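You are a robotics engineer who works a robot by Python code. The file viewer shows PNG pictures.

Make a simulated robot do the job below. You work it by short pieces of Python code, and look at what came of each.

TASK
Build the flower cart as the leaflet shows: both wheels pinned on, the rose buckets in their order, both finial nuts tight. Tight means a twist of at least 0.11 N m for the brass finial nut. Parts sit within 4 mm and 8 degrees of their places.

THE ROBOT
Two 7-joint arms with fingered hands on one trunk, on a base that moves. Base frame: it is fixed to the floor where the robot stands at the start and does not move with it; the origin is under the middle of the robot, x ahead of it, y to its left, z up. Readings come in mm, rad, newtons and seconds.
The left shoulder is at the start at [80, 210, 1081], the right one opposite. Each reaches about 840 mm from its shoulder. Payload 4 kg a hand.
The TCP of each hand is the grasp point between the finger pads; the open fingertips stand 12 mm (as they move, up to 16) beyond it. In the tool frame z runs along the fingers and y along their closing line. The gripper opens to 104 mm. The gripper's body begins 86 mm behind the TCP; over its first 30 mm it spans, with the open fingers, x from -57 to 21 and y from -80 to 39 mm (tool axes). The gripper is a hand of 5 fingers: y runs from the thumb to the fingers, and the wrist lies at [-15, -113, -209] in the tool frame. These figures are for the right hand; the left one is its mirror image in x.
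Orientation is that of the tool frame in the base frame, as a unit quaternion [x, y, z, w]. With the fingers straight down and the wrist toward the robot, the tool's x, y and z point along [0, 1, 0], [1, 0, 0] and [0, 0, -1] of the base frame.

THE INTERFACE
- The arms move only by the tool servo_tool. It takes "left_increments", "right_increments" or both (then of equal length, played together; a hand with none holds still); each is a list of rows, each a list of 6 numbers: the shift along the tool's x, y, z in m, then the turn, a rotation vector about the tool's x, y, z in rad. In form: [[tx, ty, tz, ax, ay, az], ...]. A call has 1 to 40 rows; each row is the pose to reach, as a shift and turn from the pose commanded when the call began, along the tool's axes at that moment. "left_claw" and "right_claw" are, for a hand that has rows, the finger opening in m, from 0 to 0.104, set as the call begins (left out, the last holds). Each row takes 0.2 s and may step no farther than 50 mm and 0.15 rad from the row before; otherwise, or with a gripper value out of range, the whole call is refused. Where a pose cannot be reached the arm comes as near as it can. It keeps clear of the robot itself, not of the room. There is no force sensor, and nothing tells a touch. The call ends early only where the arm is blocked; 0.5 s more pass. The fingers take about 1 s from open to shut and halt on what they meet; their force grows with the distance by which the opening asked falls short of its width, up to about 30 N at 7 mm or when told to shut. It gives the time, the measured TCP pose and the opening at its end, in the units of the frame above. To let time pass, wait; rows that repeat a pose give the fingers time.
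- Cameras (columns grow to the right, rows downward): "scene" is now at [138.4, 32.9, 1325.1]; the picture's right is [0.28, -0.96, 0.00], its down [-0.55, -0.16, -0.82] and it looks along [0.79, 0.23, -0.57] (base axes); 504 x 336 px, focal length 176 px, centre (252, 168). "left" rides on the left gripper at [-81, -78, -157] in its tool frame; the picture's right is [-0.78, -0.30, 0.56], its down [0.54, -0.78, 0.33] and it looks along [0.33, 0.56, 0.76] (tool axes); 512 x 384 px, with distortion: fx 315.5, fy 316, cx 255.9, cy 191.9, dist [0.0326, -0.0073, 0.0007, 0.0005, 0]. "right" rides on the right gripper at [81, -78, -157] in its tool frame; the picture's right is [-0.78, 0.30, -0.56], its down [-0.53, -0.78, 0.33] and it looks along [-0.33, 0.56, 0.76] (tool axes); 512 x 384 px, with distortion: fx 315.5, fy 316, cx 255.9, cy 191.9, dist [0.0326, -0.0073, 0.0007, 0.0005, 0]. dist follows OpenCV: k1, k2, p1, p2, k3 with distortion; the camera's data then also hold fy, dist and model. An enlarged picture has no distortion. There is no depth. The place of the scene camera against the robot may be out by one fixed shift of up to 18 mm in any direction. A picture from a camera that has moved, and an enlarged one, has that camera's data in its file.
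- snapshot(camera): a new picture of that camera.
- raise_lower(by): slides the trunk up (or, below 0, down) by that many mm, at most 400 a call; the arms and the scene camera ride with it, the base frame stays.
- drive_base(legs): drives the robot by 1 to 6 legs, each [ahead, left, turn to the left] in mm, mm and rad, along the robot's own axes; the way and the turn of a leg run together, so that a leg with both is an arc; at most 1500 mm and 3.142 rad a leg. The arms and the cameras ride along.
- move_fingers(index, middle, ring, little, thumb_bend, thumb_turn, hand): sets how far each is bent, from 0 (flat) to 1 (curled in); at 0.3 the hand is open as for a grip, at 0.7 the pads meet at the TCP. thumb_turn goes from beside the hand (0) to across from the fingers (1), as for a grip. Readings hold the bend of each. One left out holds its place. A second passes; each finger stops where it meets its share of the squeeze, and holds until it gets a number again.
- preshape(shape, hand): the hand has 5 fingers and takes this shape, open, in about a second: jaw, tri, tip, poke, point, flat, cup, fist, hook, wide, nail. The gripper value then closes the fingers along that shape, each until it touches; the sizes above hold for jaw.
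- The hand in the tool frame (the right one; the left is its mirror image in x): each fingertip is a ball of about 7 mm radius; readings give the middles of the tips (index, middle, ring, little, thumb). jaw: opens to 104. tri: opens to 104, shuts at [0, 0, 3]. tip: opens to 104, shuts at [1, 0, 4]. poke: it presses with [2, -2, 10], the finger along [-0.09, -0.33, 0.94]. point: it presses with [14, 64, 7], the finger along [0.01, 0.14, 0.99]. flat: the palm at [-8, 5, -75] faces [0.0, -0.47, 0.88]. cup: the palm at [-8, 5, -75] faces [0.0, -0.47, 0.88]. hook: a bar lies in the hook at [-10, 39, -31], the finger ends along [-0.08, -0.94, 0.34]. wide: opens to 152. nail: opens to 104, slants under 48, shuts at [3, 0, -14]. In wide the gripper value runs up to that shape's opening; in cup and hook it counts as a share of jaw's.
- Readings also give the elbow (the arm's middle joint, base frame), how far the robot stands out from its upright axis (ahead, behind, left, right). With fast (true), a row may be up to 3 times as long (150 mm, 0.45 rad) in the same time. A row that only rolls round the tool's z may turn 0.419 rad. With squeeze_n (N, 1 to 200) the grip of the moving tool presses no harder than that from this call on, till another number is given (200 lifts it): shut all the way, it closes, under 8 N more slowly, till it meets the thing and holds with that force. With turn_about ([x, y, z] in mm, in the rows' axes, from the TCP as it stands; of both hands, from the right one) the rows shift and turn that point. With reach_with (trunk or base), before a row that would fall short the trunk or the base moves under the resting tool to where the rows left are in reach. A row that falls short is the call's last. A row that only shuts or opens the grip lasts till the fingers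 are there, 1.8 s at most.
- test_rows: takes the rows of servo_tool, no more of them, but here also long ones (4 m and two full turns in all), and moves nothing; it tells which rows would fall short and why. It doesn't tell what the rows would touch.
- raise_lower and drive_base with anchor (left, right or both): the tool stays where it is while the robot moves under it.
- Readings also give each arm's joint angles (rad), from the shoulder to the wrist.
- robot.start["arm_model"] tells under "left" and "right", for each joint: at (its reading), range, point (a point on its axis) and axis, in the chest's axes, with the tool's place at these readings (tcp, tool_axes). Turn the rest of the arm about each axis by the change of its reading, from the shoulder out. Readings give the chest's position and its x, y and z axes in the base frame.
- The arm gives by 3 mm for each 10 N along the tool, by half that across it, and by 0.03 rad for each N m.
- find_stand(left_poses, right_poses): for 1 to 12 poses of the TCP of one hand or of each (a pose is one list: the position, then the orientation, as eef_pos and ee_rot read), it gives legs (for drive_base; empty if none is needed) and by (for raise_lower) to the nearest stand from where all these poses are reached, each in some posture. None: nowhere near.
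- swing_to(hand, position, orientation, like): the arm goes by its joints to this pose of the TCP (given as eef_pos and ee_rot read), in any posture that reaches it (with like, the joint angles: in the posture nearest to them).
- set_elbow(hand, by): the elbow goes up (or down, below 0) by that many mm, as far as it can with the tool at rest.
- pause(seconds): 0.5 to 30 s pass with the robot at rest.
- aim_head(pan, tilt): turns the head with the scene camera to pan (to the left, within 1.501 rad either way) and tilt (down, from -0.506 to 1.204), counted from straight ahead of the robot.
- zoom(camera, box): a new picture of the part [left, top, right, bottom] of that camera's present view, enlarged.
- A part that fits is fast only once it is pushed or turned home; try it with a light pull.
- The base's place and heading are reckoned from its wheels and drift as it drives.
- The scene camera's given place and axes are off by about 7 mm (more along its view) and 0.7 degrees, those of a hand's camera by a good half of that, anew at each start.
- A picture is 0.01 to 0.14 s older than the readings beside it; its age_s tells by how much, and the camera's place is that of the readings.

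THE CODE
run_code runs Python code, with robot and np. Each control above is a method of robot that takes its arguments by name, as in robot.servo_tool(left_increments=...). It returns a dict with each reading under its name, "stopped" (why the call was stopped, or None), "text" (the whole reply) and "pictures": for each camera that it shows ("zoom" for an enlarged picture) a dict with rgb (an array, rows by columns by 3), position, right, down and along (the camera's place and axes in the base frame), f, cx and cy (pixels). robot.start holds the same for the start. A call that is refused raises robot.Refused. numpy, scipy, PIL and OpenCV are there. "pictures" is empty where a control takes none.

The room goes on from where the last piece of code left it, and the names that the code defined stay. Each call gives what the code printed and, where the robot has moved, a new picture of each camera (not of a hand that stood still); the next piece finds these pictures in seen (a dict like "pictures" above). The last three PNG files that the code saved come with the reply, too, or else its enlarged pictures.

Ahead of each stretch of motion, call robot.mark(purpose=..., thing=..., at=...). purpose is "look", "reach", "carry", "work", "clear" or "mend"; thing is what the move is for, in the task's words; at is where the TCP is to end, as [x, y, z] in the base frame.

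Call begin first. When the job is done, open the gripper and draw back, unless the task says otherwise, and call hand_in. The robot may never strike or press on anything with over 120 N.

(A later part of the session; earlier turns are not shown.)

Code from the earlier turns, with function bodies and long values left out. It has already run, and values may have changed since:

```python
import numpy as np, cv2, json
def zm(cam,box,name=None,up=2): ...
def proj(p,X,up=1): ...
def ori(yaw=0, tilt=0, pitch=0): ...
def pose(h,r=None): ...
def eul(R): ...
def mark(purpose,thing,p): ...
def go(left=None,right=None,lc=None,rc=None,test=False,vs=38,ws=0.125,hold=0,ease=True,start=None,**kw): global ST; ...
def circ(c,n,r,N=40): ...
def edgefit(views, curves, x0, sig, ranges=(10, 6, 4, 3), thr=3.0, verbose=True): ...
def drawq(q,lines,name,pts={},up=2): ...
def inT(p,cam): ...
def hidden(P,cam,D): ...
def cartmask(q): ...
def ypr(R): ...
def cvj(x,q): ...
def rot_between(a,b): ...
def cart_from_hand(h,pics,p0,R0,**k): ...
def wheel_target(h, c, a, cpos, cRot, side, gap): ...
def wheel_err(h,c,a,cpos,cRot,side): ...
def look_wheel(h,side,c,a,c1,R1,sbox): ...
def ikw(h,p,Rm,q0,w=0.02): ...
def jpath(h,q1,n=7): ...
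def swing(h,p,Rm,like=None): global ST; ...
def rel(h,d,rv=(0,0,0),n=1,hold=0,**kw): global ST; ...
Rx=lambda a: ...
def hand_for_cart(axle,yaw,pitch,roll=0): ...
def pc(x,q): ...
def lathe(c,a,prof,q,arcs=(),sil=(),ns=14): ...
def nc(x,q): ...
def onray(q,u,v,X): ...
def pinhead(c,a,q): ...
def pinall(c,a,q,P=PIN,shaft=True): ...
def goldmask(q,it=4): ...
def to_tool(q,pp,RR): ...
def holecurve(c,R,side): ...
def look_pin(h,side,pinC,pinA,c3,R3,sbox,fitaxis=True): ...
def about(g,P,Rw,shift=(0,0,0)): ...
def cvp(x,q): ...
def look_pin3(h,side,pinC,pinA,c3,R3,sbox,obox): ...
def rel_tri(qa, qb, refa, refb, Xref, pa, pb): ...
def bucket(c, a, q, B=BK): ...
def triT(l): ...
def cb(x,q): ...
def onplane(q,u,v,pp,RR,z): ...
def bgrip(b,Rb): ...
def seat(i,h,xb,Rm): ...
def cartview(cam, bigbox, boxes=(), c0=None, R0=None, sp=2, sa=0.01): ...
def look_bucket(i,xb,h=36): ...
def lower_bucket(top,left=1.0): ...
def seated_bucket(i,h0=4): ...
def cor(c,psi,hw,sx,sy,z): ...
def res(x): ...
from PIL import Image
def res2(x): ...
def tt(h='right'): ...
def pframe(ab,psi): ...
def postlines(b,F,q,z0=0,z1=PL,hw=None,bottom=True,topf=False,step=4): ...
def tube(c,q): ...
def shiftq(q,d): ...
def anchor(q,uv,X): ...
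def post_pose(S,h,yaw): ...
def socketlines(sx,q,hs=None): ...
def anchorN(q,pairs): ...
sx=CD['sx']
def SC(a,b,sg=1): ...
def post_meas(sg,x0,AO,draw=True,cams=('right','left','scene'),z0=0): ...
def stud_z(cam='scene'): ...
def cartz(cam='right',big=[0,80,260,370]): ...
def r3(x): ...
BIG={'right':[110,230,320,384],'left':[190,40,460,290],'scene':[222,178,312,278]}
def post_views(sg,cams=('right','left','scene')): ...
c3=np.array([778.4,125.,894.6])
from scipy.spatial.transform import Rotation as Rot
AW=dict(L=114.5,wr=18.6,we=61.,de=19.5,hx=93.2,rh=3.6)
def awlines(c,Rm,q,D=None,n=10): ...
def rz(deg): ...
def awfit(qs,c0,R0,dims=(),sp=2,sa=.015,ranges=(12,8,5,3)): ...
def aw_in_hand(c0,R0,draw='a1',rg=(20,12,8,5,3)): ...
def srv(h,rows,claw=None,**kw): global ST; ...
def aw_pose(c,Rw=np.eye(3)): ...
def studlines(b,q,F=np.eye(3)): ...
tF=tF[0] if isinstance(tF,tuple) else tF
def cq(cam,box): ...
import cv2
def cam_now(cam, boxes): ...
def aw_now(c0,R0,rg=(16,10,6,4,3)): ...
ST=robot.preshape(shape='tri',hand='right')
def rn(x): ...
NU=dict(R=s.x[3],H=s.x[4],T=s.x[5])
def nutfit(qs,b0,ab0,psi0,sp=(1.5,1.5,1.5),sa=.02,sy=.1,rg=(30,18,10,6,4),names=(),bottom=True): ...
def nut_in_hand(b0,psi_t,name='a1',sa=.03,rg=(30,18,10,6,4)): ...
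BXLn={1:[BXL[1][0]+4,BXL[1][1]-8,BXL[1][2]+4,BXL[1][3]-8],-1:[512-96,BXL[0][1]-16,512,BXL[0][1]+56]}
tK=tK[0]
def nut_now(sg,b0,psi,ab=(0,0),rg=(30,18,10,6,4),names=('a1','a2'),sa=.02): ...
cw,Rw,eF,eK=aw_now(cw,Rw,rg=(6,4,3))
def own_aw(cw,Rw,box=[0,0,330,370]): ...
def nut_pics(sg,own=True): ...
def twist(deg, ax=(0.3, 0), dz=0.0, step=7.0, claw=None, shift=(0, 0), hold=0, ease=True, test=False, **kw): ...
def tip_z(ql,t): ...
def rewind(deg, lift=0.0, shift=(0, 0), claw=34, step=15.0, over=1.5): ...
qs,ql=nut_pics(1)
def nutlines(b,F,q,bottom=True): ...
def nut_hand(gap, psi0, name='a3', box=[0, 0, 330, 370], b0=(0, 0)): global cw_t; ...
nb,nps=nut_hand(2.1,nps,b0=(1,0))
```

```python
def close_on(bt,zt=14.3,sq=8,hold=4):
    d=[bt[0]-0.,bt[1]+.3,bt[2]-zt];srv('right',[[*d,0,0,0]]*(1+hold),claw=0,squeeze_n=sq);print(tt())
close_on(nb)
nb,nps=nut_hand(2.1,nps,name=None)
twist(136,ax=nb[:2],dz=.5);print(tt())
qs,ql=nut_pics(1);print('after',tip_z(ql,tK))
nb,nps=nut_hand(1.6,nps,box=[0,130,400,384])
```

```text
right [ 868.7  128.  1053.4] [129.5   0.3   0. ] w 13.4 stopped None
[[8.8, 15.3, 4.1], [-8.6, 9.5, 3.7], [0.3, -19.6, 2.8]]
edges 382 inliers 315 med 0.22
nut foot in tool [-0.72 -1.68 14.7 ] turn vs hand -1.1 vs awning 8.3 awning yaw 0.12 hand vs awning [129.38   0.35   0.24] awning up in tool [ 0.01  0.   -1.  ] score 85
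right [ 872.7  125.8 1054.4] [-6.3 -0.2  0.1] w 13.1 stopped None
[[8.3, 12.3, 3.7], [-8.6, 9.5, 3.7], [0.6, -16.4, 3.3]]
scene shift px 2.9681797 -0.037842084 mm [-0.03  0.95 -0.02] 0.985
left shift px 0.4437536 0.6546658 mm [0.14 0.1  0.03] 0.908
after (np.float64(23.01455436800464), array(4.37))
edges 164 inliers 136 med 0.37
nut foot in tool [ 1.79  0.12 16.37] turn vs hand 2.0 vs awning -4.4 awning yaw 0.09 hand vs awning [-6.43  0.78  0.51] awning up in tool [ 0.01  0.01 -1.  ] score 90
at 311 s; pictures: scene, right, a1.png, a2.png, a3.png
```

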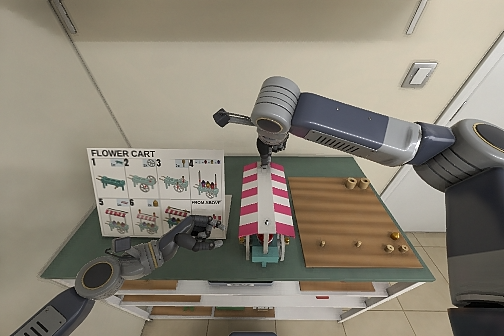

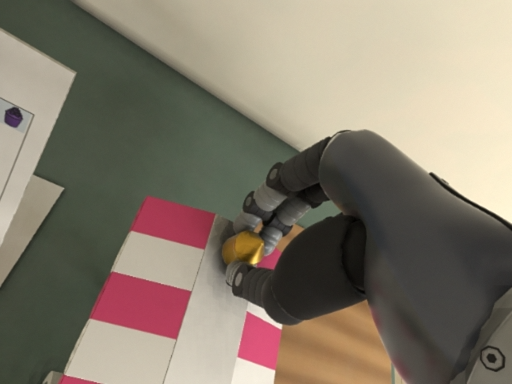

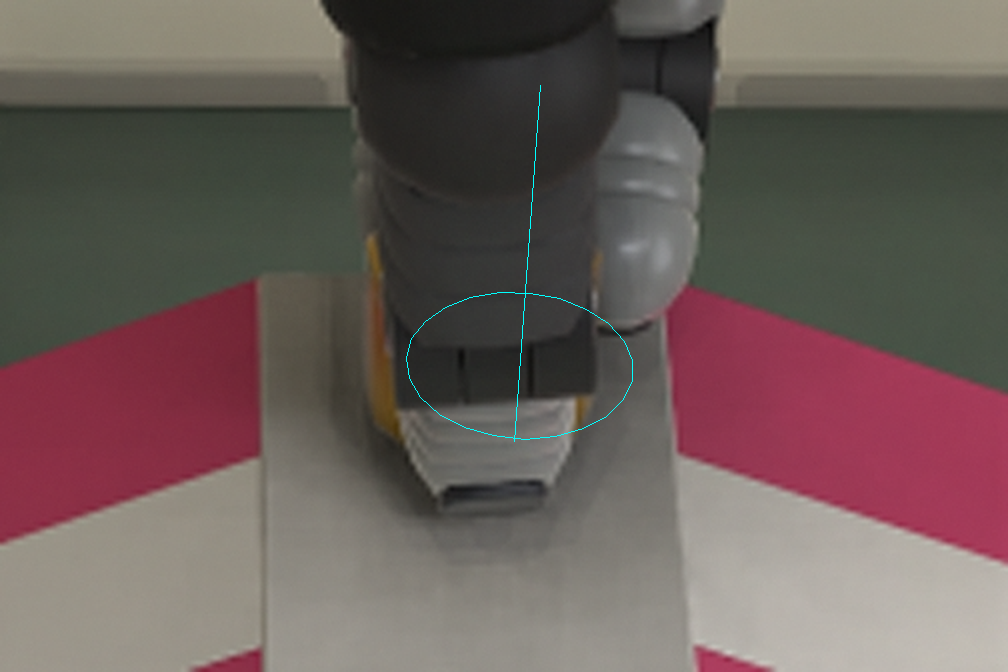

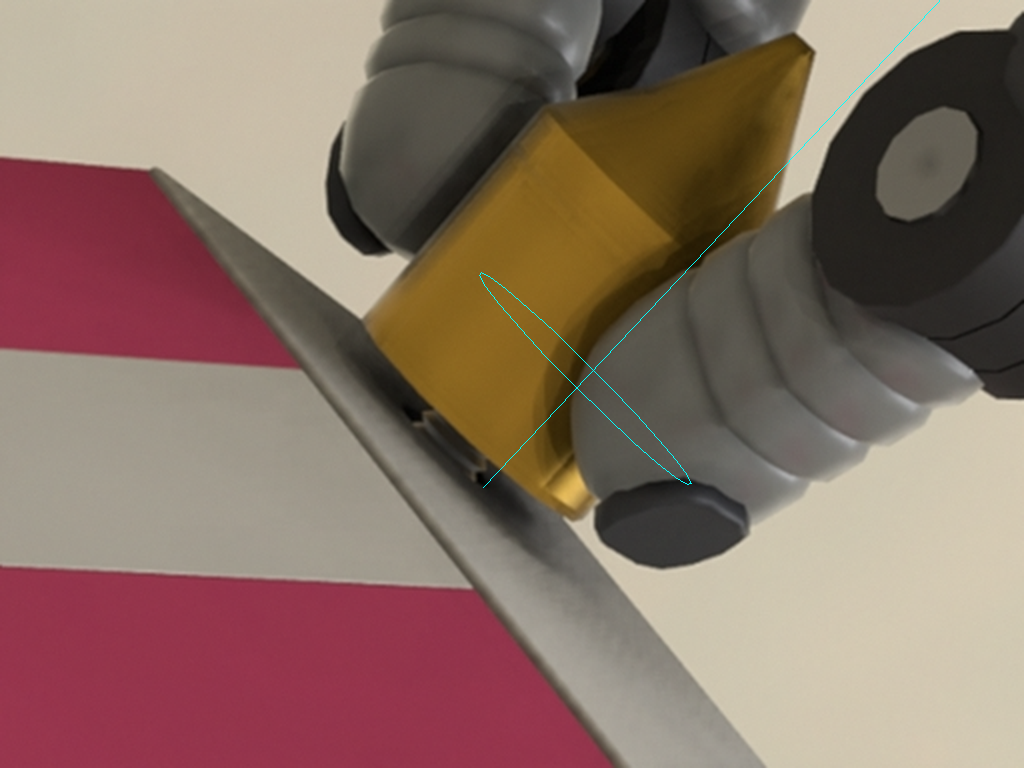

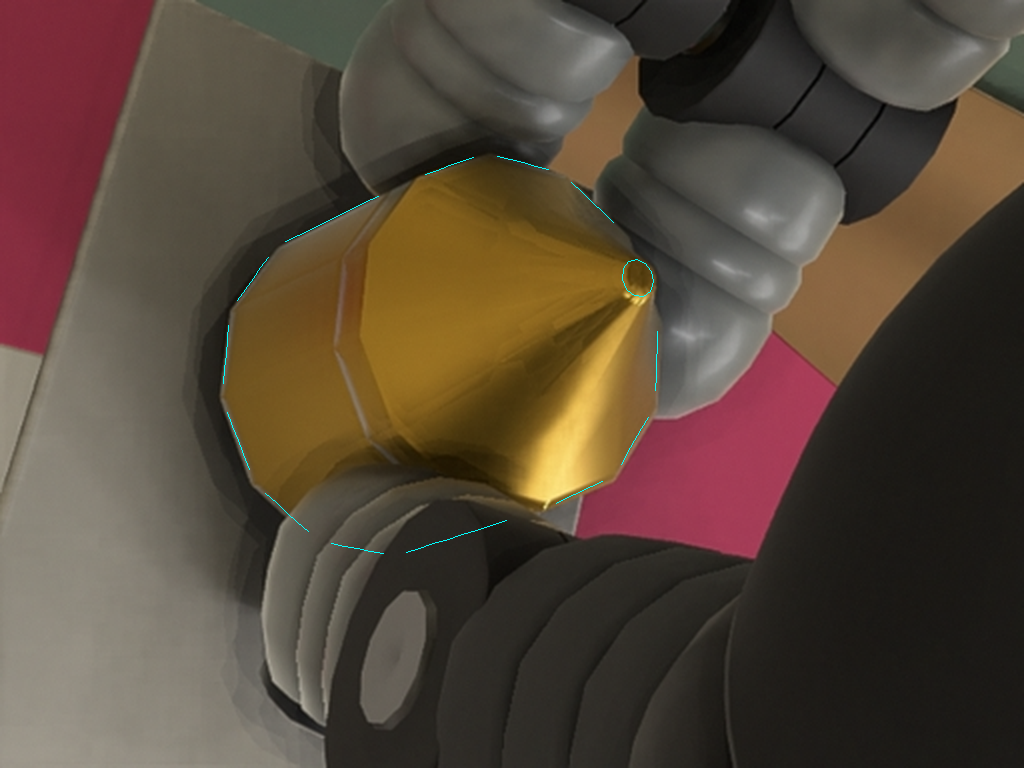

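```python
LOG=[('s2',ql)]
t=twist(-137,ax=(0,0),step=8,test=True);print(t['text'][:200])
rewind(137,lift=-.5,shift=(-1.5,-2.))
qs,ql=nut_pics(1);LOG.append(('r2',ql));print(ST['right_joint angles'])
nb,nps=nut_hand(2.7,np.radians(15))
```

```text
every row is in reach
right fingertips at the last pose, as now bent (base frame): [[737.0, 459.0, 1049.0], [748.0, 472.0, 1049.0], [768.0, 481.0, 1118.0], [773.0, 491.0, 1123.0], [766.0, 452.0, 1050.
right [ 871.9  126.3 1052.3] [130.9  -0.3   0.1] w 33.6 stopped None
scene shift px 1.9669172 3.6093488 mm [0.76 0.65 0.86] 0.981
left shift px 0.01309729 0.59531504 mm [0.1  0.02 0.07] 0.917
[0.124, 1.599, -1.073, 0.691, 1.88, -1.941, -1.513]
edges 380 inliers 316 med 0.22
nut foot in tool [-0.37 -0.6  14.11] turn vs hand -15.0 vs awning -4.1 awning yaw -0.05 hand vs awning [130.89  -0.24   0.21] awning up in tool [-0.01  0.   -1.  ] score 105
at 315 s; pictures: scene, right, a1.png, a2.png, a3.png
```

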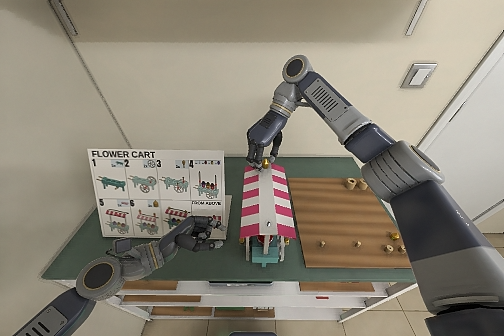

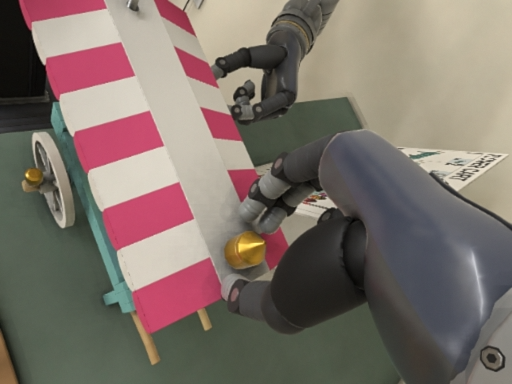

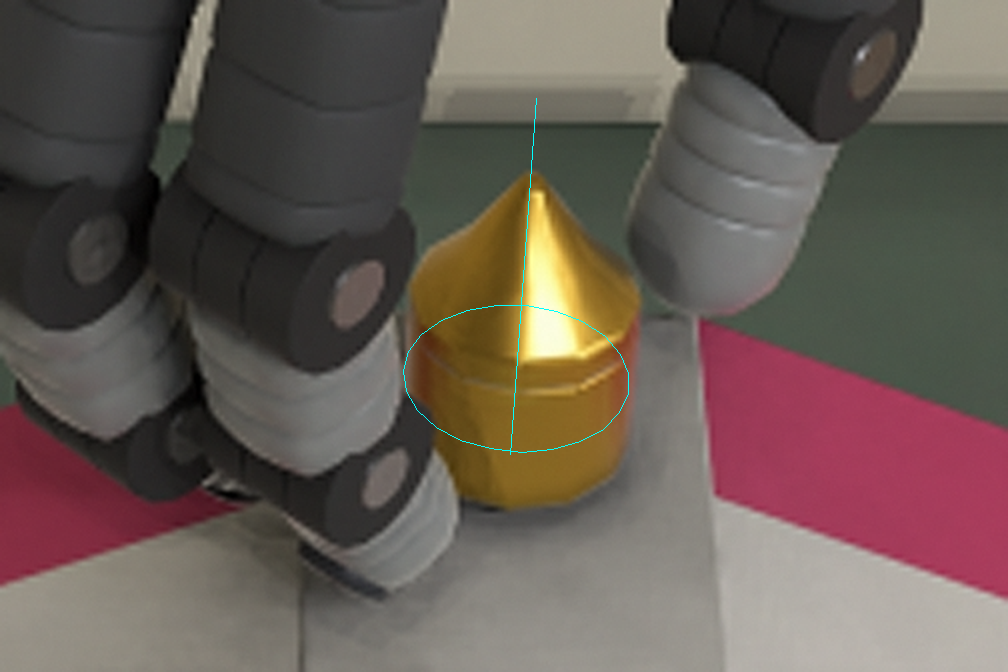

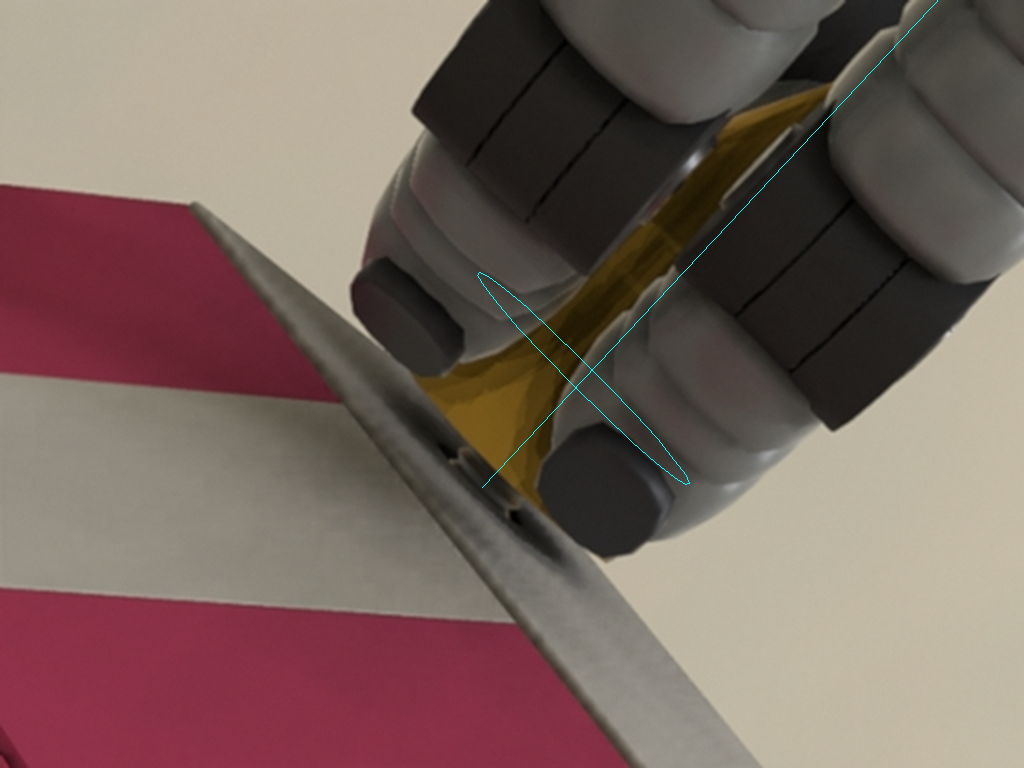

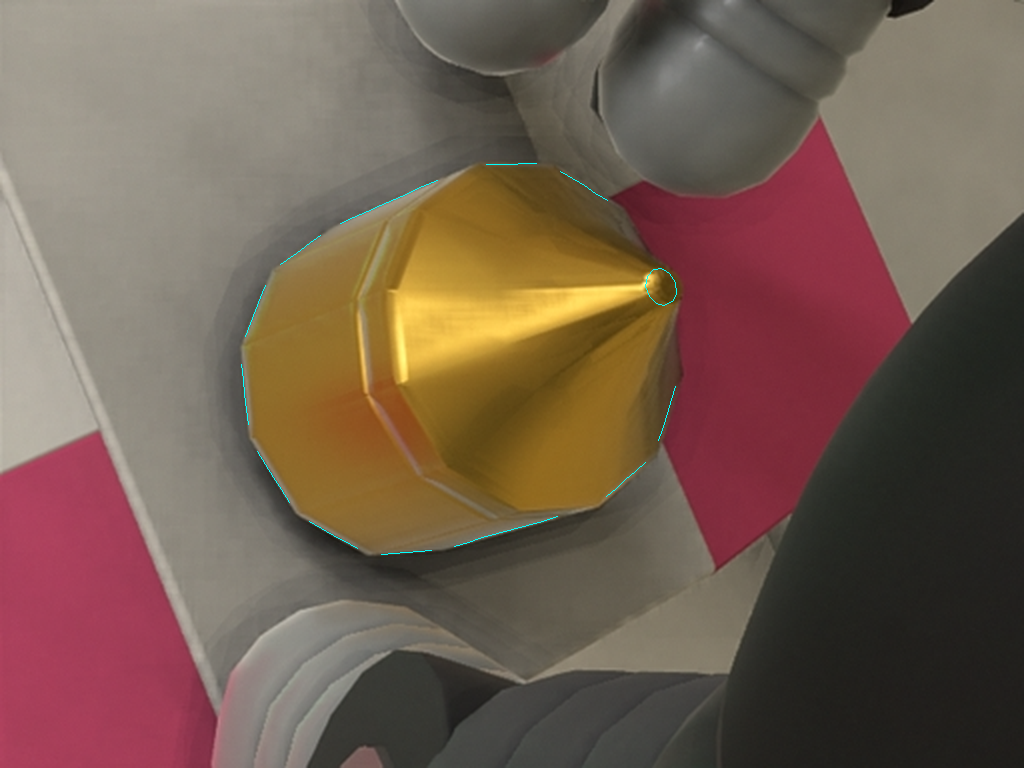

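```python
def gap_pic(sg,name='a1'):
    ql,=cam_now('left',[BXLn[sg]]);t=tK if sg>0 else tF
    u,v=proj(ql,t+[0,0,0]);im=ql['rgb'];u0,v0=int(np.clip(u-150,0,512-320)),int(np.clip(v-160,0,384-280))
    if name:Image.fromarray(im[v0:v0+280,u0:u0+320]).resize((640,560),Image.LANCZOS).save(name+'.png')
    return ql
def roll(deg,dz=.8,shift=(0,0),step=11.,hold=0,**kw):
    n=int(np.ceil(abs(deg)/step));w=np.ones(n+1);w[0]=w[-1]=.5;s=np.cumsum(w)/w.sum()
    rows=[[shift[0],shift[1],dz,0,0,deg*t] for t in s];rows+=[rows[-1]]*hold
    return srv('right',rows,**kw)
close_on(nb+[-.3,.5,0],hold=4)
roll(141);print(tt())
ql=gap_pic(1);LOG.append(('s3',ql));print(tip_z(ql,tK))
nb,nps=nut_hand(2.3,nps,box=[0,130,400,384],name=None)
```

```text
right [ 871.2  127.6 1052.1] [130.5  -0.2   0. ] w 11.1 stopped None
[[9.2, 14.0, 3.8], [-7.8, 11.7, 4.3], [-0.0, -14.8, 3.0]]
right [ 871.3  127.4 1052. ] [-10.4   0.2   0. ] w 12.2 stopped None
[[8.5, 13.7, 4.1], [-8.6, 10.2, 3.0], [-0.1, -13.6, 2.1]]
left shift px 0.042254575 0.9080968 mm [0.16 0.04 0.11] 0.907
(np.float64(22.629197759335597), array(4.08))
edges 159 inliers 131 med 0.46
nut foot in tool [ 0.32 -0.97 13.55] turn vs hand -12.3 vs awning 7.2 awning yaw 0.01 hand vs awning [-10.43   0.78   1.16] awning up in tool [ 0.01  0.02 -1.  ] score 94
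at 321 s; pictures: scene, right, a1.png
```

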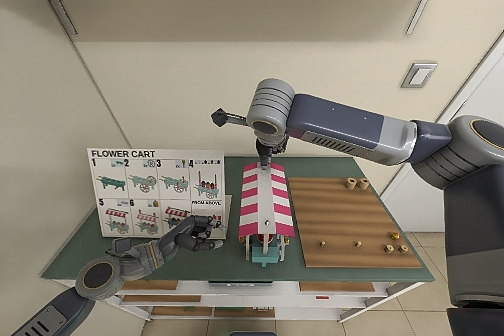

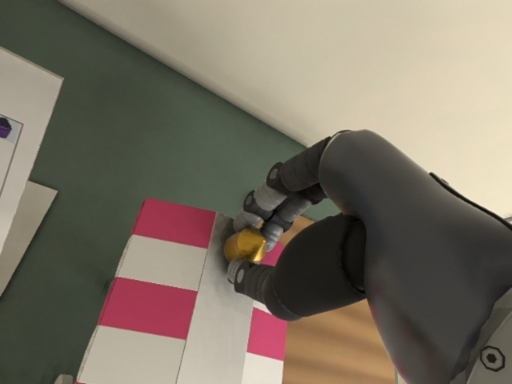

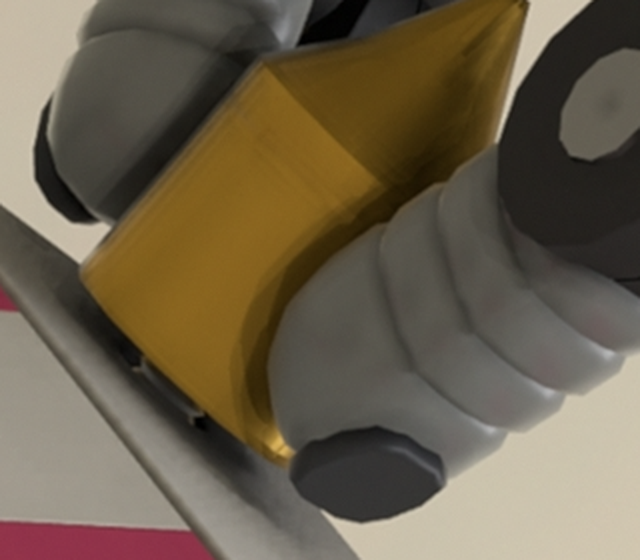

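```python
def cycle(sg,gap,back=141,fwd=141,comp=np.array([-2.2,-2.8,0]),rs=(0,0),name='a1',sq=8,boxA=[0,0,330,370],boxB=[0,130,400,384]):
    global nb,nps
    RR=pose('right')[1];s=RR.T@np.array([rs[0],rs[1],0.])
    rewind(back,lift=.6,shift=s[:2])
    nb,nps=nut_hand(gap,nps-np.radians(back),name=None,box=boxA)
    assert np.hypot(nb[0],nb[1])<4.5 and abs(nb[2]-14.3)<3.5,nb
    close_on(nb+[-.3,.5,0],sq=sq,hold=4)
    s=pose('right')[1].T@comp
    twist(fwd,ax=(0,0),dz=.8,step=8.4,shift=s[:2]);print(tt())
    ql=gap_pic(sg,name);tz=tip_z(ql,tK if sg>0 else tF);LOG.append((tz,ql));print('TIP',tz)
    p0=nps;nb,nps=nut_hand(gap-.38,nps,box=boxB,name=None);lag=(np.degrees(nps-p0)+15)%30-15;print('LAG',lag)
    return tz,lag
tz,lag=cycle(1,2.2,rs=(0,0))
if abs(lag)<7 and tz[0]<22.45: tz,lag=cycle(1,1.8,rs=(2.2,2.8))
```

```text
right [ 870.3  127.3 1052.5] [130.9  -0.2   0. ] w 33.4 stopped None
edges 386 inliers 315 med 0.22
nut foot in tool [ 0.29 -1.95 14.72] turn vs hand -3.0 vs awning 8.0 awning yaw -0.11 hand vs awning [130.95  -0.15   0.06] awning up in tool [-0.  0. -1.] score 103
right [ 872.1  126.  1052.8] [130.9  -0.2   0. ] w 11.0 stopped None
[[9.1, 15.2, 4.4], [-8.7, 13.5, 3.8], [-0.0, -13.5, 3.0]]
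right [ 871.   124.  1051.4] [-10.2  -0.1   0.1] w 12.5 stopped None
[[8.9, 13.6, 4.0], [-9.5, 11.8, 4.3], [0.0, -13.5, 3.0]]
left shift px 1.0770446 0.17053926 mm [ 0.1   0.18 -0.12] 0.912
TIP (np.float64(22.018641098628166), array(0.08))
edges 160 inliers 123 med 0.44
nut foot in tool [ 0.59  0.34 11.97] turn vs hand -1.7 vs awning -11.8 awning yaw -0.2 hand vs awning [-10.06  -0.38   0.91] awning up in tool [-0.01  0.02 -1.  ] score 95
LAG 1.259509938132858
right [ 872.4  128.5 1052.2] [131.   -0.2  -0.1] w 33.5 stopped None
edges 370 inliers 314 med 0.21
nut foot in tool [ 2.56 -0.46 14.9 ] turn vs hand 9.2 vs awning -9.7 awning yaw -0.15 hand vs awning [131.14  -0.03  -0.08] awning up in tool [-0. -0. -1.] score 106
right [ 870.3  125.2 1051.1] [130.9  -0.   -0.2] w 12.3 stopped None
[[9.3, 11.4, 3.9], [-9.4, 13.6, 4.6], [-0.0, -15.2, 3.2]]
right [ 868.2  122.7 1050.8] [-10.1   0.2   0.3] w 12.0 stopped None
[[7.6, 11.9, 4.0], [-9.8, 12.9, 3.2], [-0.0, -15.2, 3.2]]
left shift px -1.4397163 1.4470481 mm [ 0.15 -0.17  0.37] 0.887
TIP (np.float64(21.968967629955614), array(-4.52))
edges 156 inliers 116 med 0.5
nut foot in tool [-1.92  1.05 12.53] turn vs hand 3.8 vs awning -5.1 awning yaw -1.16 hand vs awning [-8.94 -0.23  1.08] awning up in tool [-0.    0.02 -1.  ] score 91
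LAG -5.3289821662306025
at 340 s; pictures: scene, right, a1.png
```

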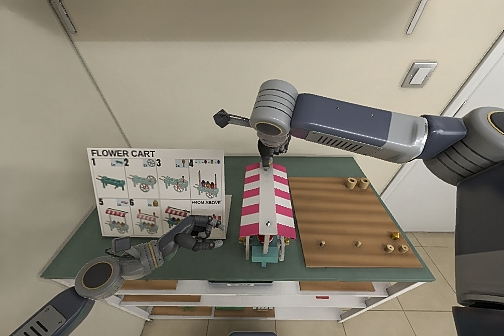

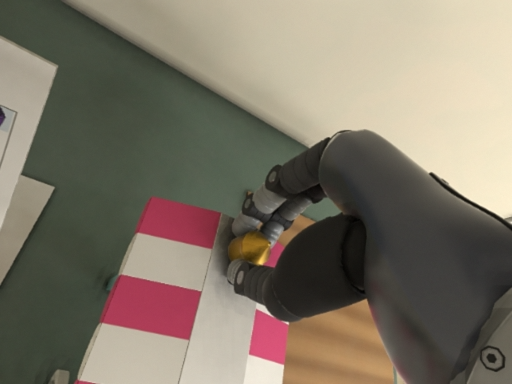

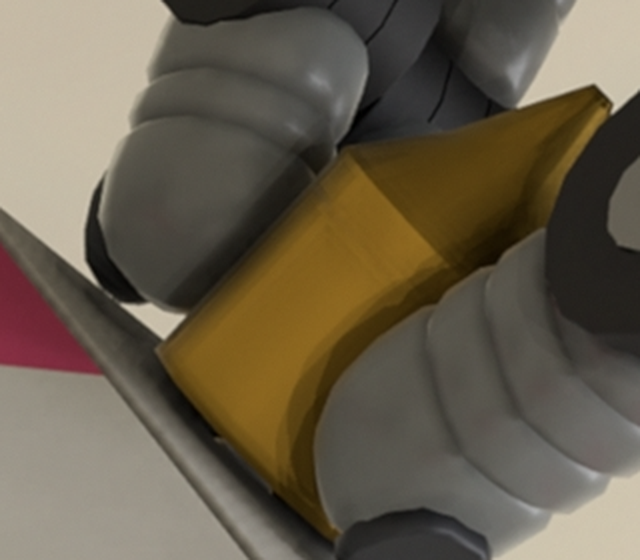

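```python
def cycle(sg,gap,back=141,fwd=141,comp=np.array([-1.6,-2.,0]),rs=(0,0),name='a1',sq=8,boxA=[0,0,330,370],boxB=[0,130,400,384]):
    global nb,nps
    RR=pose('right')[1];s=RR.T@np.array([rs[0],rs[1],0.])
    rewind(back,lift=.6,shift=s[:2])
    nb,nps=nut_hand(gap,nps-np.radians(back),name=None,box=boxA)
    assert np.hypot(nb[0],nb[1])<4.5 and abs(nb[2]-14.3)<3.5,nb
    close_on(np.r_[nb[:2]*.8+[-.2,.4],nb[2]-.3],sq=sq,hold=4)
    nb,nps=nut_hand(gap,nps,name=None,box=boxA)
    s=pose('right')[1].T@comp
    twist(fwd,ax=np.clip(nb[:2],-1.5,1.5),dz=.6,step=8.4,shift=s[:2]);print(tt())
    ql=gap_pic(sg,name);tz=tip_z(ql,tK if sg>0 else tF);LOG.append((tz,ql));print('TIP',tz)
    p0=nps;nb,nps=nut_hand(gap-.38,nps,box=boxB,name=None);lag=(np.degrees(nps-p0)+15)%30-15;print('LAG',lag)
    return tz,lag
tz,lag=cycle(1,1.3,rs=(3,3.5))
if abs(lag)<7 and tz[0]>21.0 and abs(tz[1])<5: tz,lag=cycle(1,.9,rs=np.array([1.,1.2])-tz[1]*.35*np.ones(2))
```

```text
right [ 870.1  127.1 1052.6] [130.9   0.2  -0. ] w 34.5 stopped None
edges 375 inliers 311 med 0.23
nut foot in tool [ 1.71 -3.2  15.61] turn vs hand -11.9 vs awning -0.1 awning yaw -0.97 hand vs awning [131.8    0.19   0.01] awning up in tool [ 0.  0. -1.] score 105
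right [ 870.9  123.9 1050.3] [130.7   0.2  -0. ] w 13.3 stopped None
[[8.6, 12.7, 3.5], [-8.5, 12.7, 4.0], [-0.0, -14.9, 4.3]]
edges 366 inliers 305 med 0.2
nut foot in tool [-0.84  0.47 12.55] turn vs hand -11.4 vs awning 0.4 awning yaw -1.05 hand vs awning [131.72   0.31   0.08] awning up in tool [ 0.  0. -1.] score 78
right [ 869.8  123.9 1049.5] [-10.1  -0.1   0.1] w 14.2 stopped None
[[8.8, 11.6, 4.0], [-9.3, 11.8, 3.3], [-0.5, -15.2, 2.0]]
left shift px -1.3542916 1.3407657 mm [ 0.14 -0.16  0.35] 0.892
TIP (np.float64(21.694619218165855), array(-2.16))
edges 160 inliers 120 med 0.51
nut foot in tool [-0.78 -0.65 13.16] turn vs hand -9.7 vs awning 11.2 awning yaw -0.93 hand vs awning [-9.18 -0.42  1.81] awning up in tool [-0.01  0.03 -1.  ] score 90
LAG 1.73546958340836
right [ 872.   125.6 1049.2] [130.9  -0.   -0.2] w 35.5 stopped None
edges 378 inliers 317 med 0.2
nut foot in tool [ 1.89 -2.18 12.73] turn vs hand 6.0 vs awning -12.2 awning yaw -0.93 hand vs awning [131.76   0.16   0.07] awning up in tool [ 0.  0. -1.] score 107
right [ 870.9  123.1 1052.8] [130.8  -0.   -0.2] w 14.6 stopped None
[[8.6, 11.1, 3.9], [-8.2, 11.2, 4.8], [-0.2, -17.2, 2.8]]
edges 371 inliers 314 med 0.21
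nut foot in tool [-1.68 -1.8  15.68] turn vs hand 4.3 vs awning -14.0 awning yaw -0.95 hand vs awning [131.68   0.1   -0.15] awning up in tool [ 0. -0. -1.] score 89
right [ 873.7  123.3 1051.2] [-10.2  -0.1   0.4] w 12.5 stopped None
[[8.6, 11.1, 3.9], [-9.2, 11.5, 3.3], [0.0, -15.8, 2.3]]
left shift px -1.1104246 -0.19992429 mm [-0.1  -0.18  0.12] 0.881
TIP (np.float64(21.213853678313), array(-1.31))
edges 157 inliers 119 med 0.44
nut foot in tool [-0.64 -1.05 13.05] turn vs hand 7.5 vs awning -1.7 awning yaw -1.03 hand vs awning [-9.23 -0.31  0.83] awning up in tool [-0.    0.01 -1.  ] score 89
LAG 3.170212038500299
at 359 s; pictures: scene, right, a1.png
```

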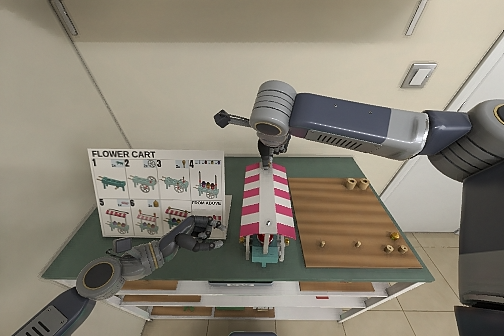

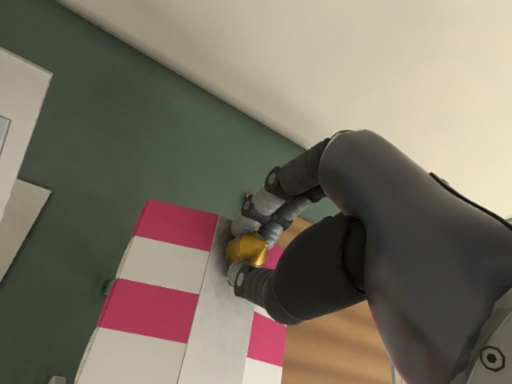

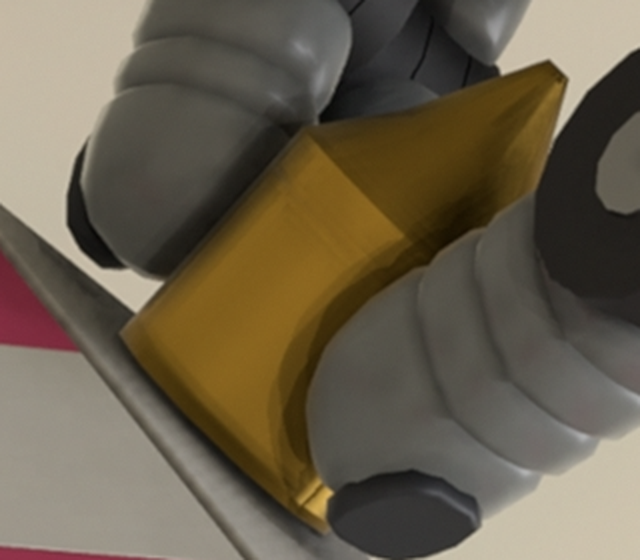

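```python
s=pose('right')[1].T@np.array([.5,.5,0]);rewind(141,lift=.6,shift=s[:2])
nb,nps=nut_hand(.6,nps-np.radians(141),name=None)
(b_,),cl2,Rl2=cartview('left',BIG['left'],());(b_,),cs2,Rs2=cartview('scene',BIG['scene'],())
PF=cl2+Rl2@[-sx,0,61];print(PF,cs2+Rs2@[-sx,0,61])
ql=gap_pic(1,'a1')
RL=ori(-4,-75);pL=PF-RL@[-.3,-1,3.3]
wpL=[(pL-RL@[0,0,60],RL,25),(pL-RL@[0,0,26],RL,14)]
t=go(left=wpL+[(pL,RL)],test=True);print(t['text'][:300]);print(pL)
ikw('left',pL,RL,np.array(ST['left_joint angles']))
```

```text
right [ 874.1  124.5 1052. ] [131.1   0.    0.2] w 34.7 stopped None
edges 374 inliers 308 med 0.22
nut foot in tool [ 2.88  1.44 15.65] turn vs hand -13.0 vs awning -0.7 awning yaw -1.12 hand vs awning [132.21   0.26   0.21] awning up in tool [ 0.  0. -1.] score 100
left cart [779.09 122.24 893.23] [-1.09 -0.1   0.4 ]
scene cart [778.73 124.1  894.1 ] [-1.17  0.08  0.24]
[685.6  123.59 954.06] [685.43 125.75 955.23]
left shift px -2.11039 0.61170006 mm [-0.03 -0.31  0.35] 0.884
8 rows: every row is in reach
left fingertips at the last pose, as now bent (base frame): [[600.0, 388.0, 954.0], [561.0, 429.0, 960.0], [554.0, 440.0, 945.0], [550.0, 448.0, 935.0], [561.0, 375.0, 954.0]]
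every row is in reach
left fingertips at the last pose, as now bent (base frame): [[600.0, 388.0, 954.0], [561.0, 429.0, 960.0], [554.0, 440.0, 945.0], [550.0, 448.0, 935.0], [561.0, 375.0, 954.0]]
[686.82 126.78 954.63]
left q [ 1.87  0.5  -2.3   2.2   1.09 -0.6   0.71] e 0.0 0.0 elb [355. 505. 900.] wr [588. 340. 994.]
at 363 s; pictures: scene, right, a1.png
```

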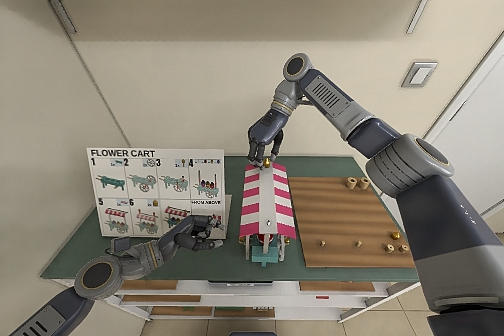

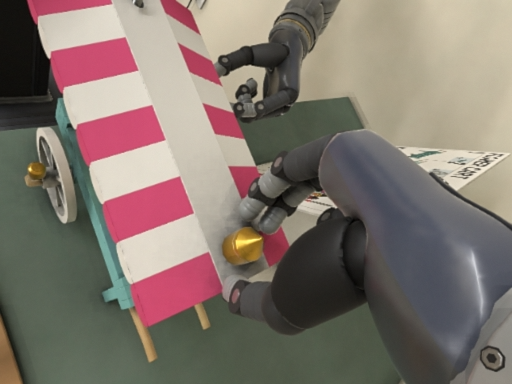

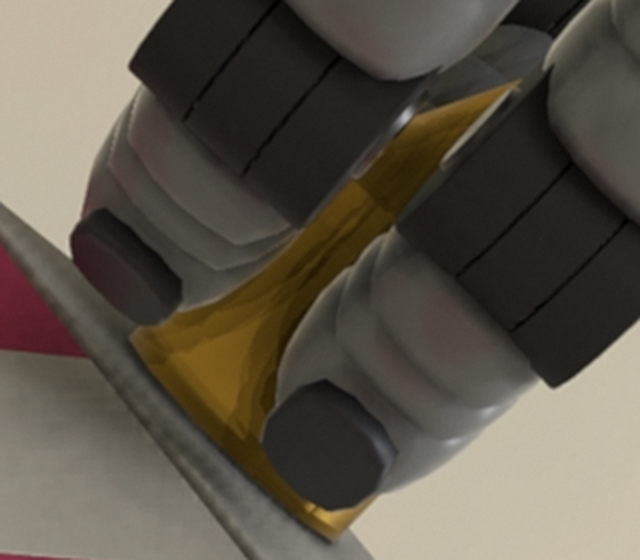

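```python
mark('reach','front post, to steady the cart',pL)
go(left=wpL,lc=30)
pl,Rl_=pose('left');q0=inT(robot.snapshot(camera='left')['pictures']['left'],'left');u,v=proj(q0,PF)
qz=inT(zm('left',[u-90,v-75,u+110,v+75]),'left')
b0=PF-[0,0,91];F0=rz(-1.1)
drawq(qz,postlines(b0,F0,qz,35,130,hw=5.3),'a1');print(Rl_.T@(PF-pl),tt('left'))
```

```text
7 rows
left [686.7 151.4 963. ] [ -4.4 -74.9   0.8] w 28.2 q [ 1.19  1.29 -2.28  2.22  2.04  0.29  0.32] elb [ 505.  642. 1089.]
  err [-1.9 -0.4  1.6] [ 0.04 -0.21  0.39]
[ 1.39  0.61 29.23] [[-1.4, 20.4, 3.7], [8.3, -3.4, -47.4], [0.8, -23.0, 2.8]]
at 365 s; pictures: scene, left, a1.png
```

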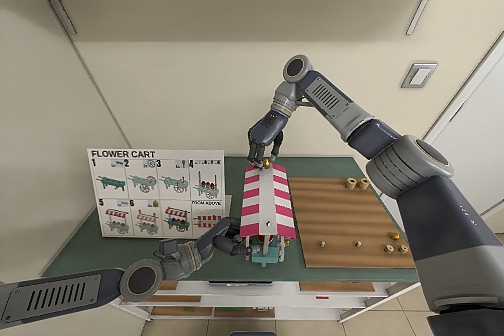

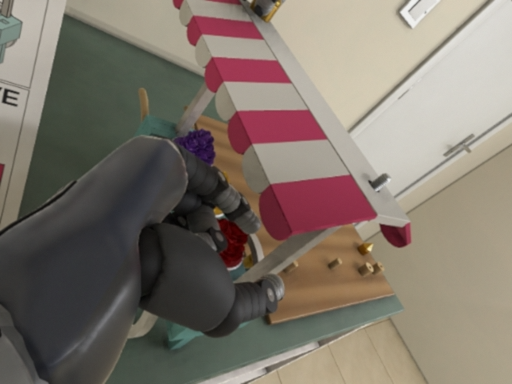

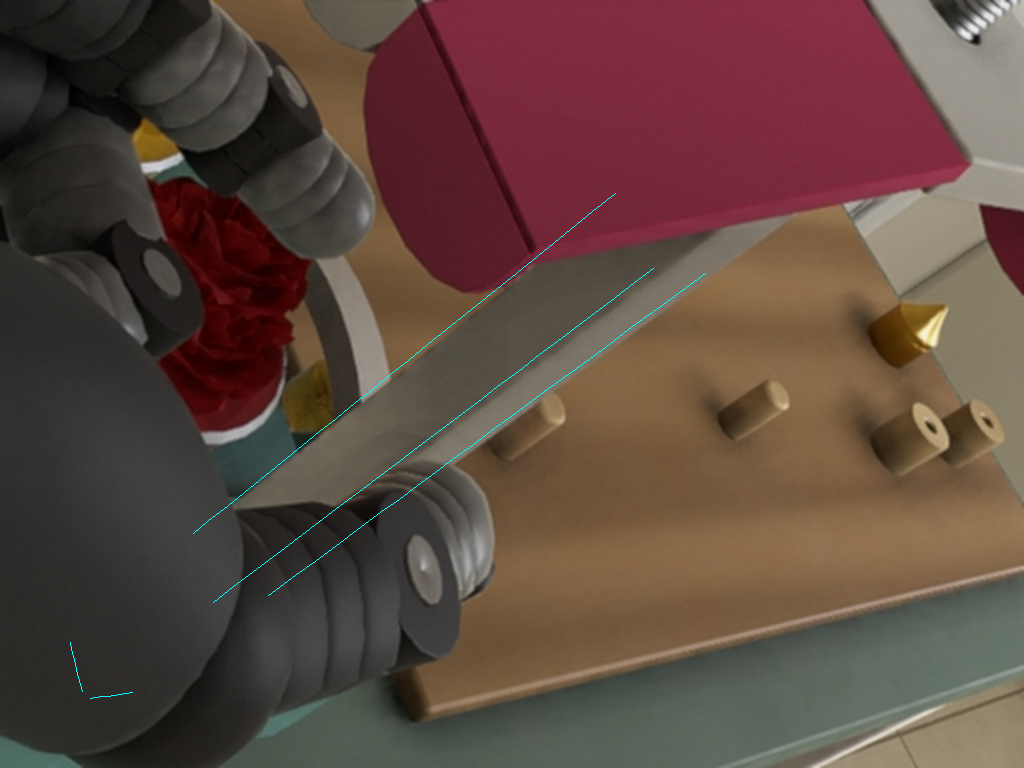

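```python
g=pose('left');d=g[1]@np.array([1.5,1.6,25.8])
go(left=[(g[0]+d,g[1],9)])
pl,Rl_=pose('left');q0=inT(robot.snapshot(camera='left')['pictures']['left'],'left')
qa=inT(zm('left',[225,90,440,310]),'left')
c_,Rm_,_=awfit([qa],c3+cw,rz(-1.1)@Rw,sp=3,sa=.01,ranges=(24,14,8,5,3))
Pp=c_+Rm_@[AW['hx'],0,0];Pp=np.r_[Pp[:2],pl[2]-1];print('post in tool',Rl_.T@(Pp-pl),Rl_.T@(PF-pl),tt('left'))
drawq(qa,awlines(c_,Rm_,qa)+postlines(np.r_[Pp[:2],863],F0,qa,35,130,hw=5.3),'a1')
```

```text
5 rows
left [687.  126.1 954.7] [ -3.9 -74.9   0.4] w 28.2 q [ 1.04  1.28 -2.3   2.2   2.15  0.43  0.24] elb [ 545.  620. 1084.]
  err [ 0.2 -0.8 -0.2] [0.04 0.11 0.03]
edges 127 inliers 109 med 0.26
post in tool [ 0.86 -1.05  0.63] [-0.06 -1.22  2.67] [[-1.4, 20.4, 3.7], [8.3, -3.4, -47.4], [0.8, -23.0, 2.8]]
at 367 s; pictures: scene, left, a1.png
```

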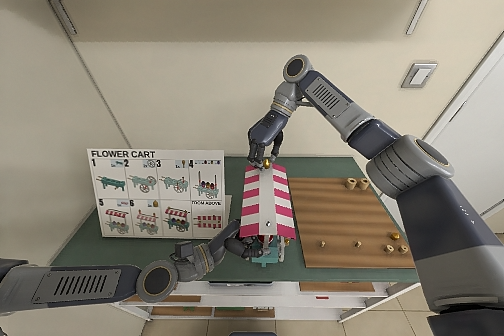

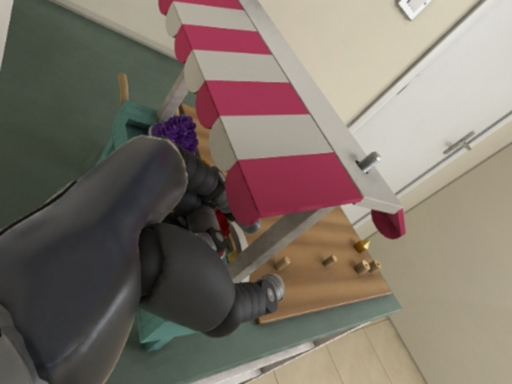

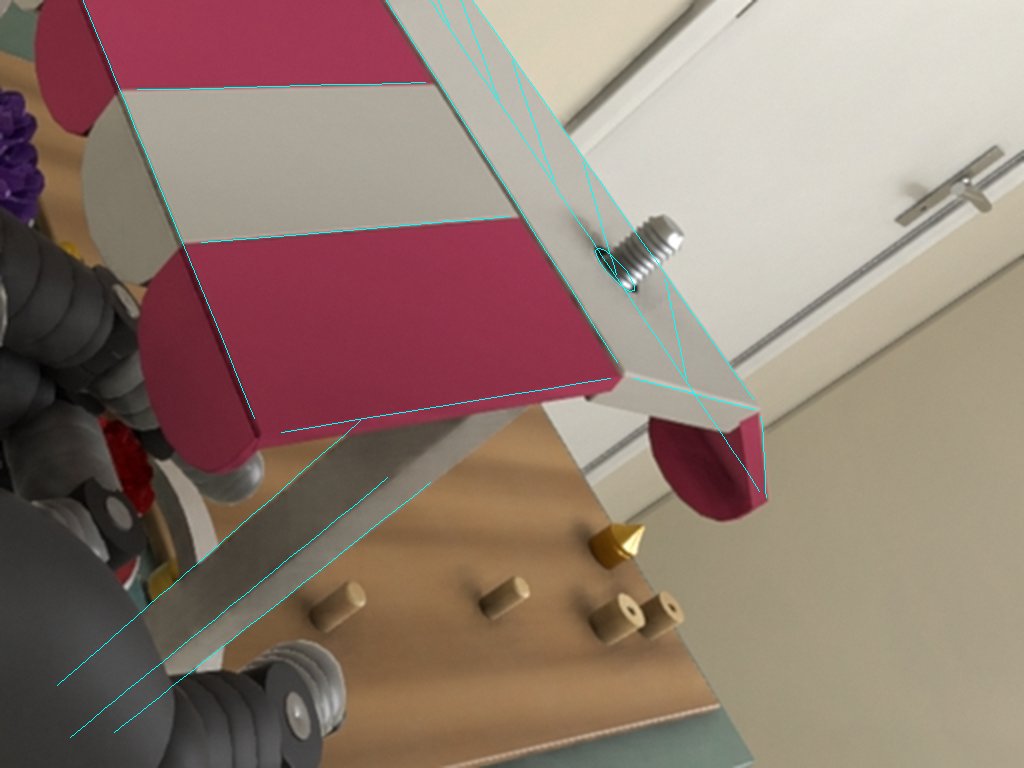

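```python
srv('left',[[0,0,-1.5,0,0,0]]*6,claw=0,squeeze_n=12);print(tt('left'))
def left_aw(name=None):
    qa=inT(zm('left',[150,0,440,310]),'left')
    c,Rm,_=awfit([qa],c_,Rm_,sp=3,sa=.01,ranges=(16,10,5,3))
    print('awning by left: centre',c,'turn',np.degrees(Rot.from_matrix(Rm@rz(180).T).as_rotvec()))
    if name:drawq(qa,awlines(c,Rm,qa),name)
print(c_,np.degrees(Rot.from_matrix(Rm_@rz(180).T).as_rotvec()));left_aw('a1')
nb,nps=nut_hand(.6,nps,name=None,b0=nb[:2])
```

```text
left [685.7 128.3 954.3] [ -3.7 -74.9   0.2] w 5.0 stopped None
[[-3.3, 8.2, 5.0], [8.1, -2.0, -53.8], [-1.3, -12.7, 3.0]]
[ 779.3   124.58 1036.46] [ 0.   -0.41 -0.74]
edges 255 inliers 222 med 0.23
awning by left: centre [ 778.66  123.72 1035.94] turn [ 0.25 -0.01 -0.8 ]
edges 370 inliers 311 med 0.22
nut foot in tool [ 2.1   0.57 15.69] turn vs hand -12.1 vs awning -0.4 awning yaw -0.87 hand vs awning [131.7    0.13  -0.1 ] awning up in tool [ 0. -0. -1.] score 94
at 368 s; pictures: scene, left, a1.png
```

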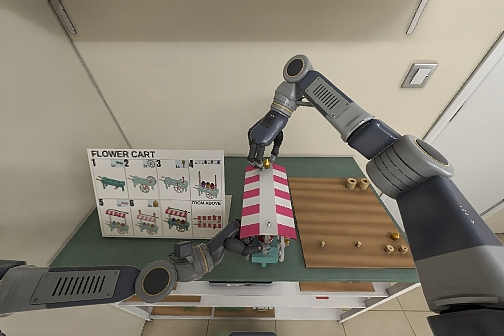

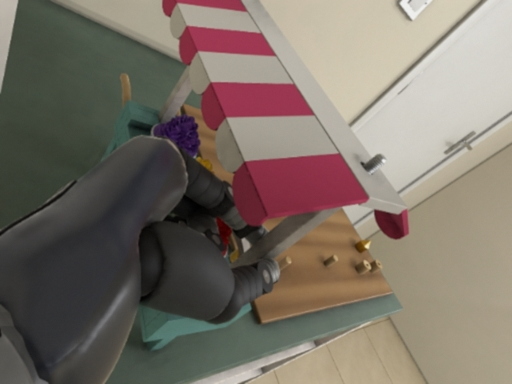

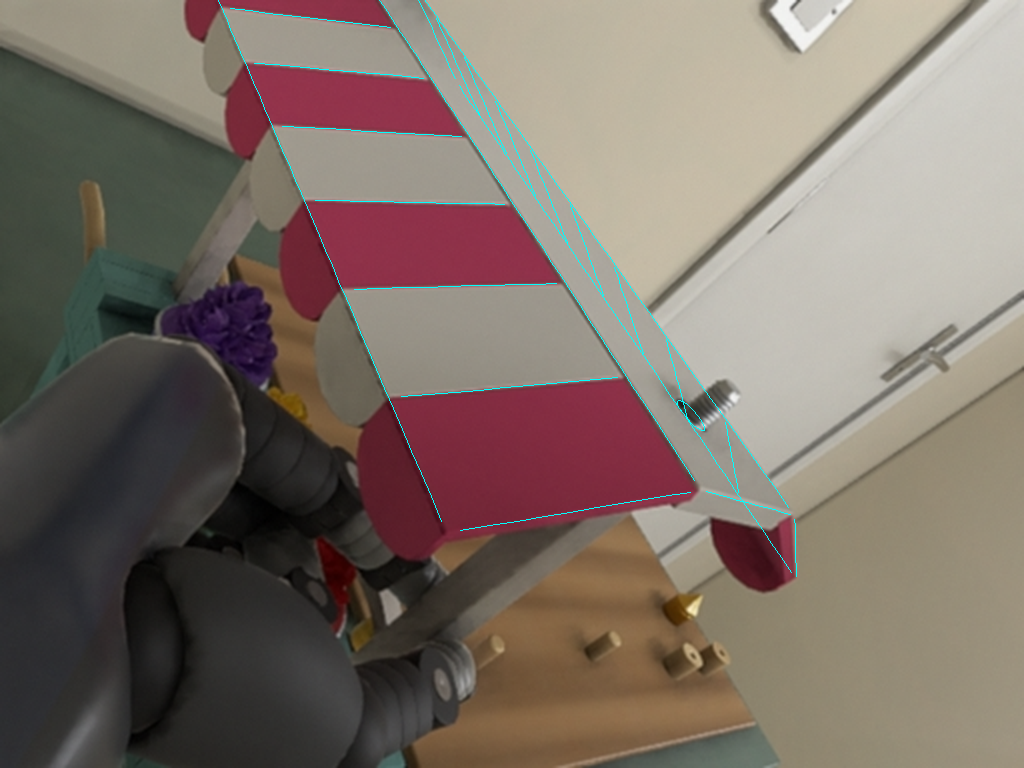

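```python
mark('work','finial nut',pose('right')[0])
def boxfor(sg):
    yw=eul(pose('right')[1])[0]
    return [0,0,330,370] if yw>95 else ([0,60,400,384] if yw>25 else [0,130,400,384])
def step_turn(deg,gap,sg=1,comp=np.array([-1.6,-2.,0])/141,name=None,step=7.,dz=None,ax=None,**kw):
    global nb,nps
    s=pose('right')[1].T@comp*abs(deg)
    twist(deg,ax=np.clip(nb[:2],-1.5,1.5) if ax is None else ax,dz=deg/300 if dz is None else dz,step=step,shift=s[:2],**kw);print(tt())
    p0=nps;nb,nps=nut_hand(gap,nps,box=boxfor(sg),name=name,b0=nb[:2]);lag=(np.degrees(nps-p0)+15)%30-15;print('LAG',round(lag,1));return lag
close_on(np.r_[nb[:2]*.8+[-.2,.4],nb[2]-.3],sq=12,hold=4)
nb,nps=nut_hand(.6,nps,name=None)
for i in range(3):
    lag=step_turn(47,.5-.13*i,name='a1')
    if abs(lag)>5:break
```

```text
right [ 872.6  123.1 1051.1] [130.9  -0.1   0.1] w 13.9 stopped None
[[8.7, 15.0, 4.6], [-9.5, 13.9, 3.6], [0.4, -14.0, 3.0]]
edges 361 inliers 309 med 0.22
nut foot in tool [-0.71  3.45 14.03] turn vs hand -10.8 vs awning 0.2 awning yaw -0.19 hand vs awning [131.02  -0.48   0.32] awning up in tool [-0.01  0.01 -1.  ] score 76
right [ 870.   122.2 1050.2] [84.  -0.1 -0. ] w 11.7 stopped None
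[[9.7, 14.4, 4.5], [-8.8, 13.4, 4.6], [0.4, -14.0, 3.0]]
edges 284 inliers 251 med 0.26
nut foot in tool [-1.04  2.23 14.33] turn vs hand -8.2 vs awning -14.0 awning yaw -0.19 hand vs awning [84.14 -0.64  0.56] awning up in tool [-0.01  0.01 -1.  ] score 82
LAG 2.6
right [ 868.4  122.6 1049.9] [36.9 -0.1  0.3] w 13.4 stopped None
[[9.7, 14.4, 4.5], [-9.0, 13.5, 3.3], [0.4, -12.5, 2.7]]
edges 212 inliers 190 med 0.21
nut foot in tool [-0.26  3.51 14.43] turn vs hand -9.6 vs awning -2.9 awning yaw 0.19 hand vs awning [36.73  0.59  0.68] awning up in tool [ 0.01  0.01 -1.  ] score 79
LAG -1.4
right [ 868.3  125.1 1051.3] [-10.1  -0.2   0.1] w 13.4 stopped None
[[9.7, 14.4, 4.5], [-9.0, 13.5, 3.3], [0.4, -13.5, 3.4]]
edges 162 inliers 118 med 0.52
nut foot in tool [-1.51  2.25 13.45] turn vs hand -5.0 vs awning -14.7 awning yaw -0.37 hand vs awning [-9.73  0.11  1.72] awning up in tool [ 0.    0.03 -1.  ] score 87
LAG 4.6
at 376 s; pictures: scene, right, a1.png
```

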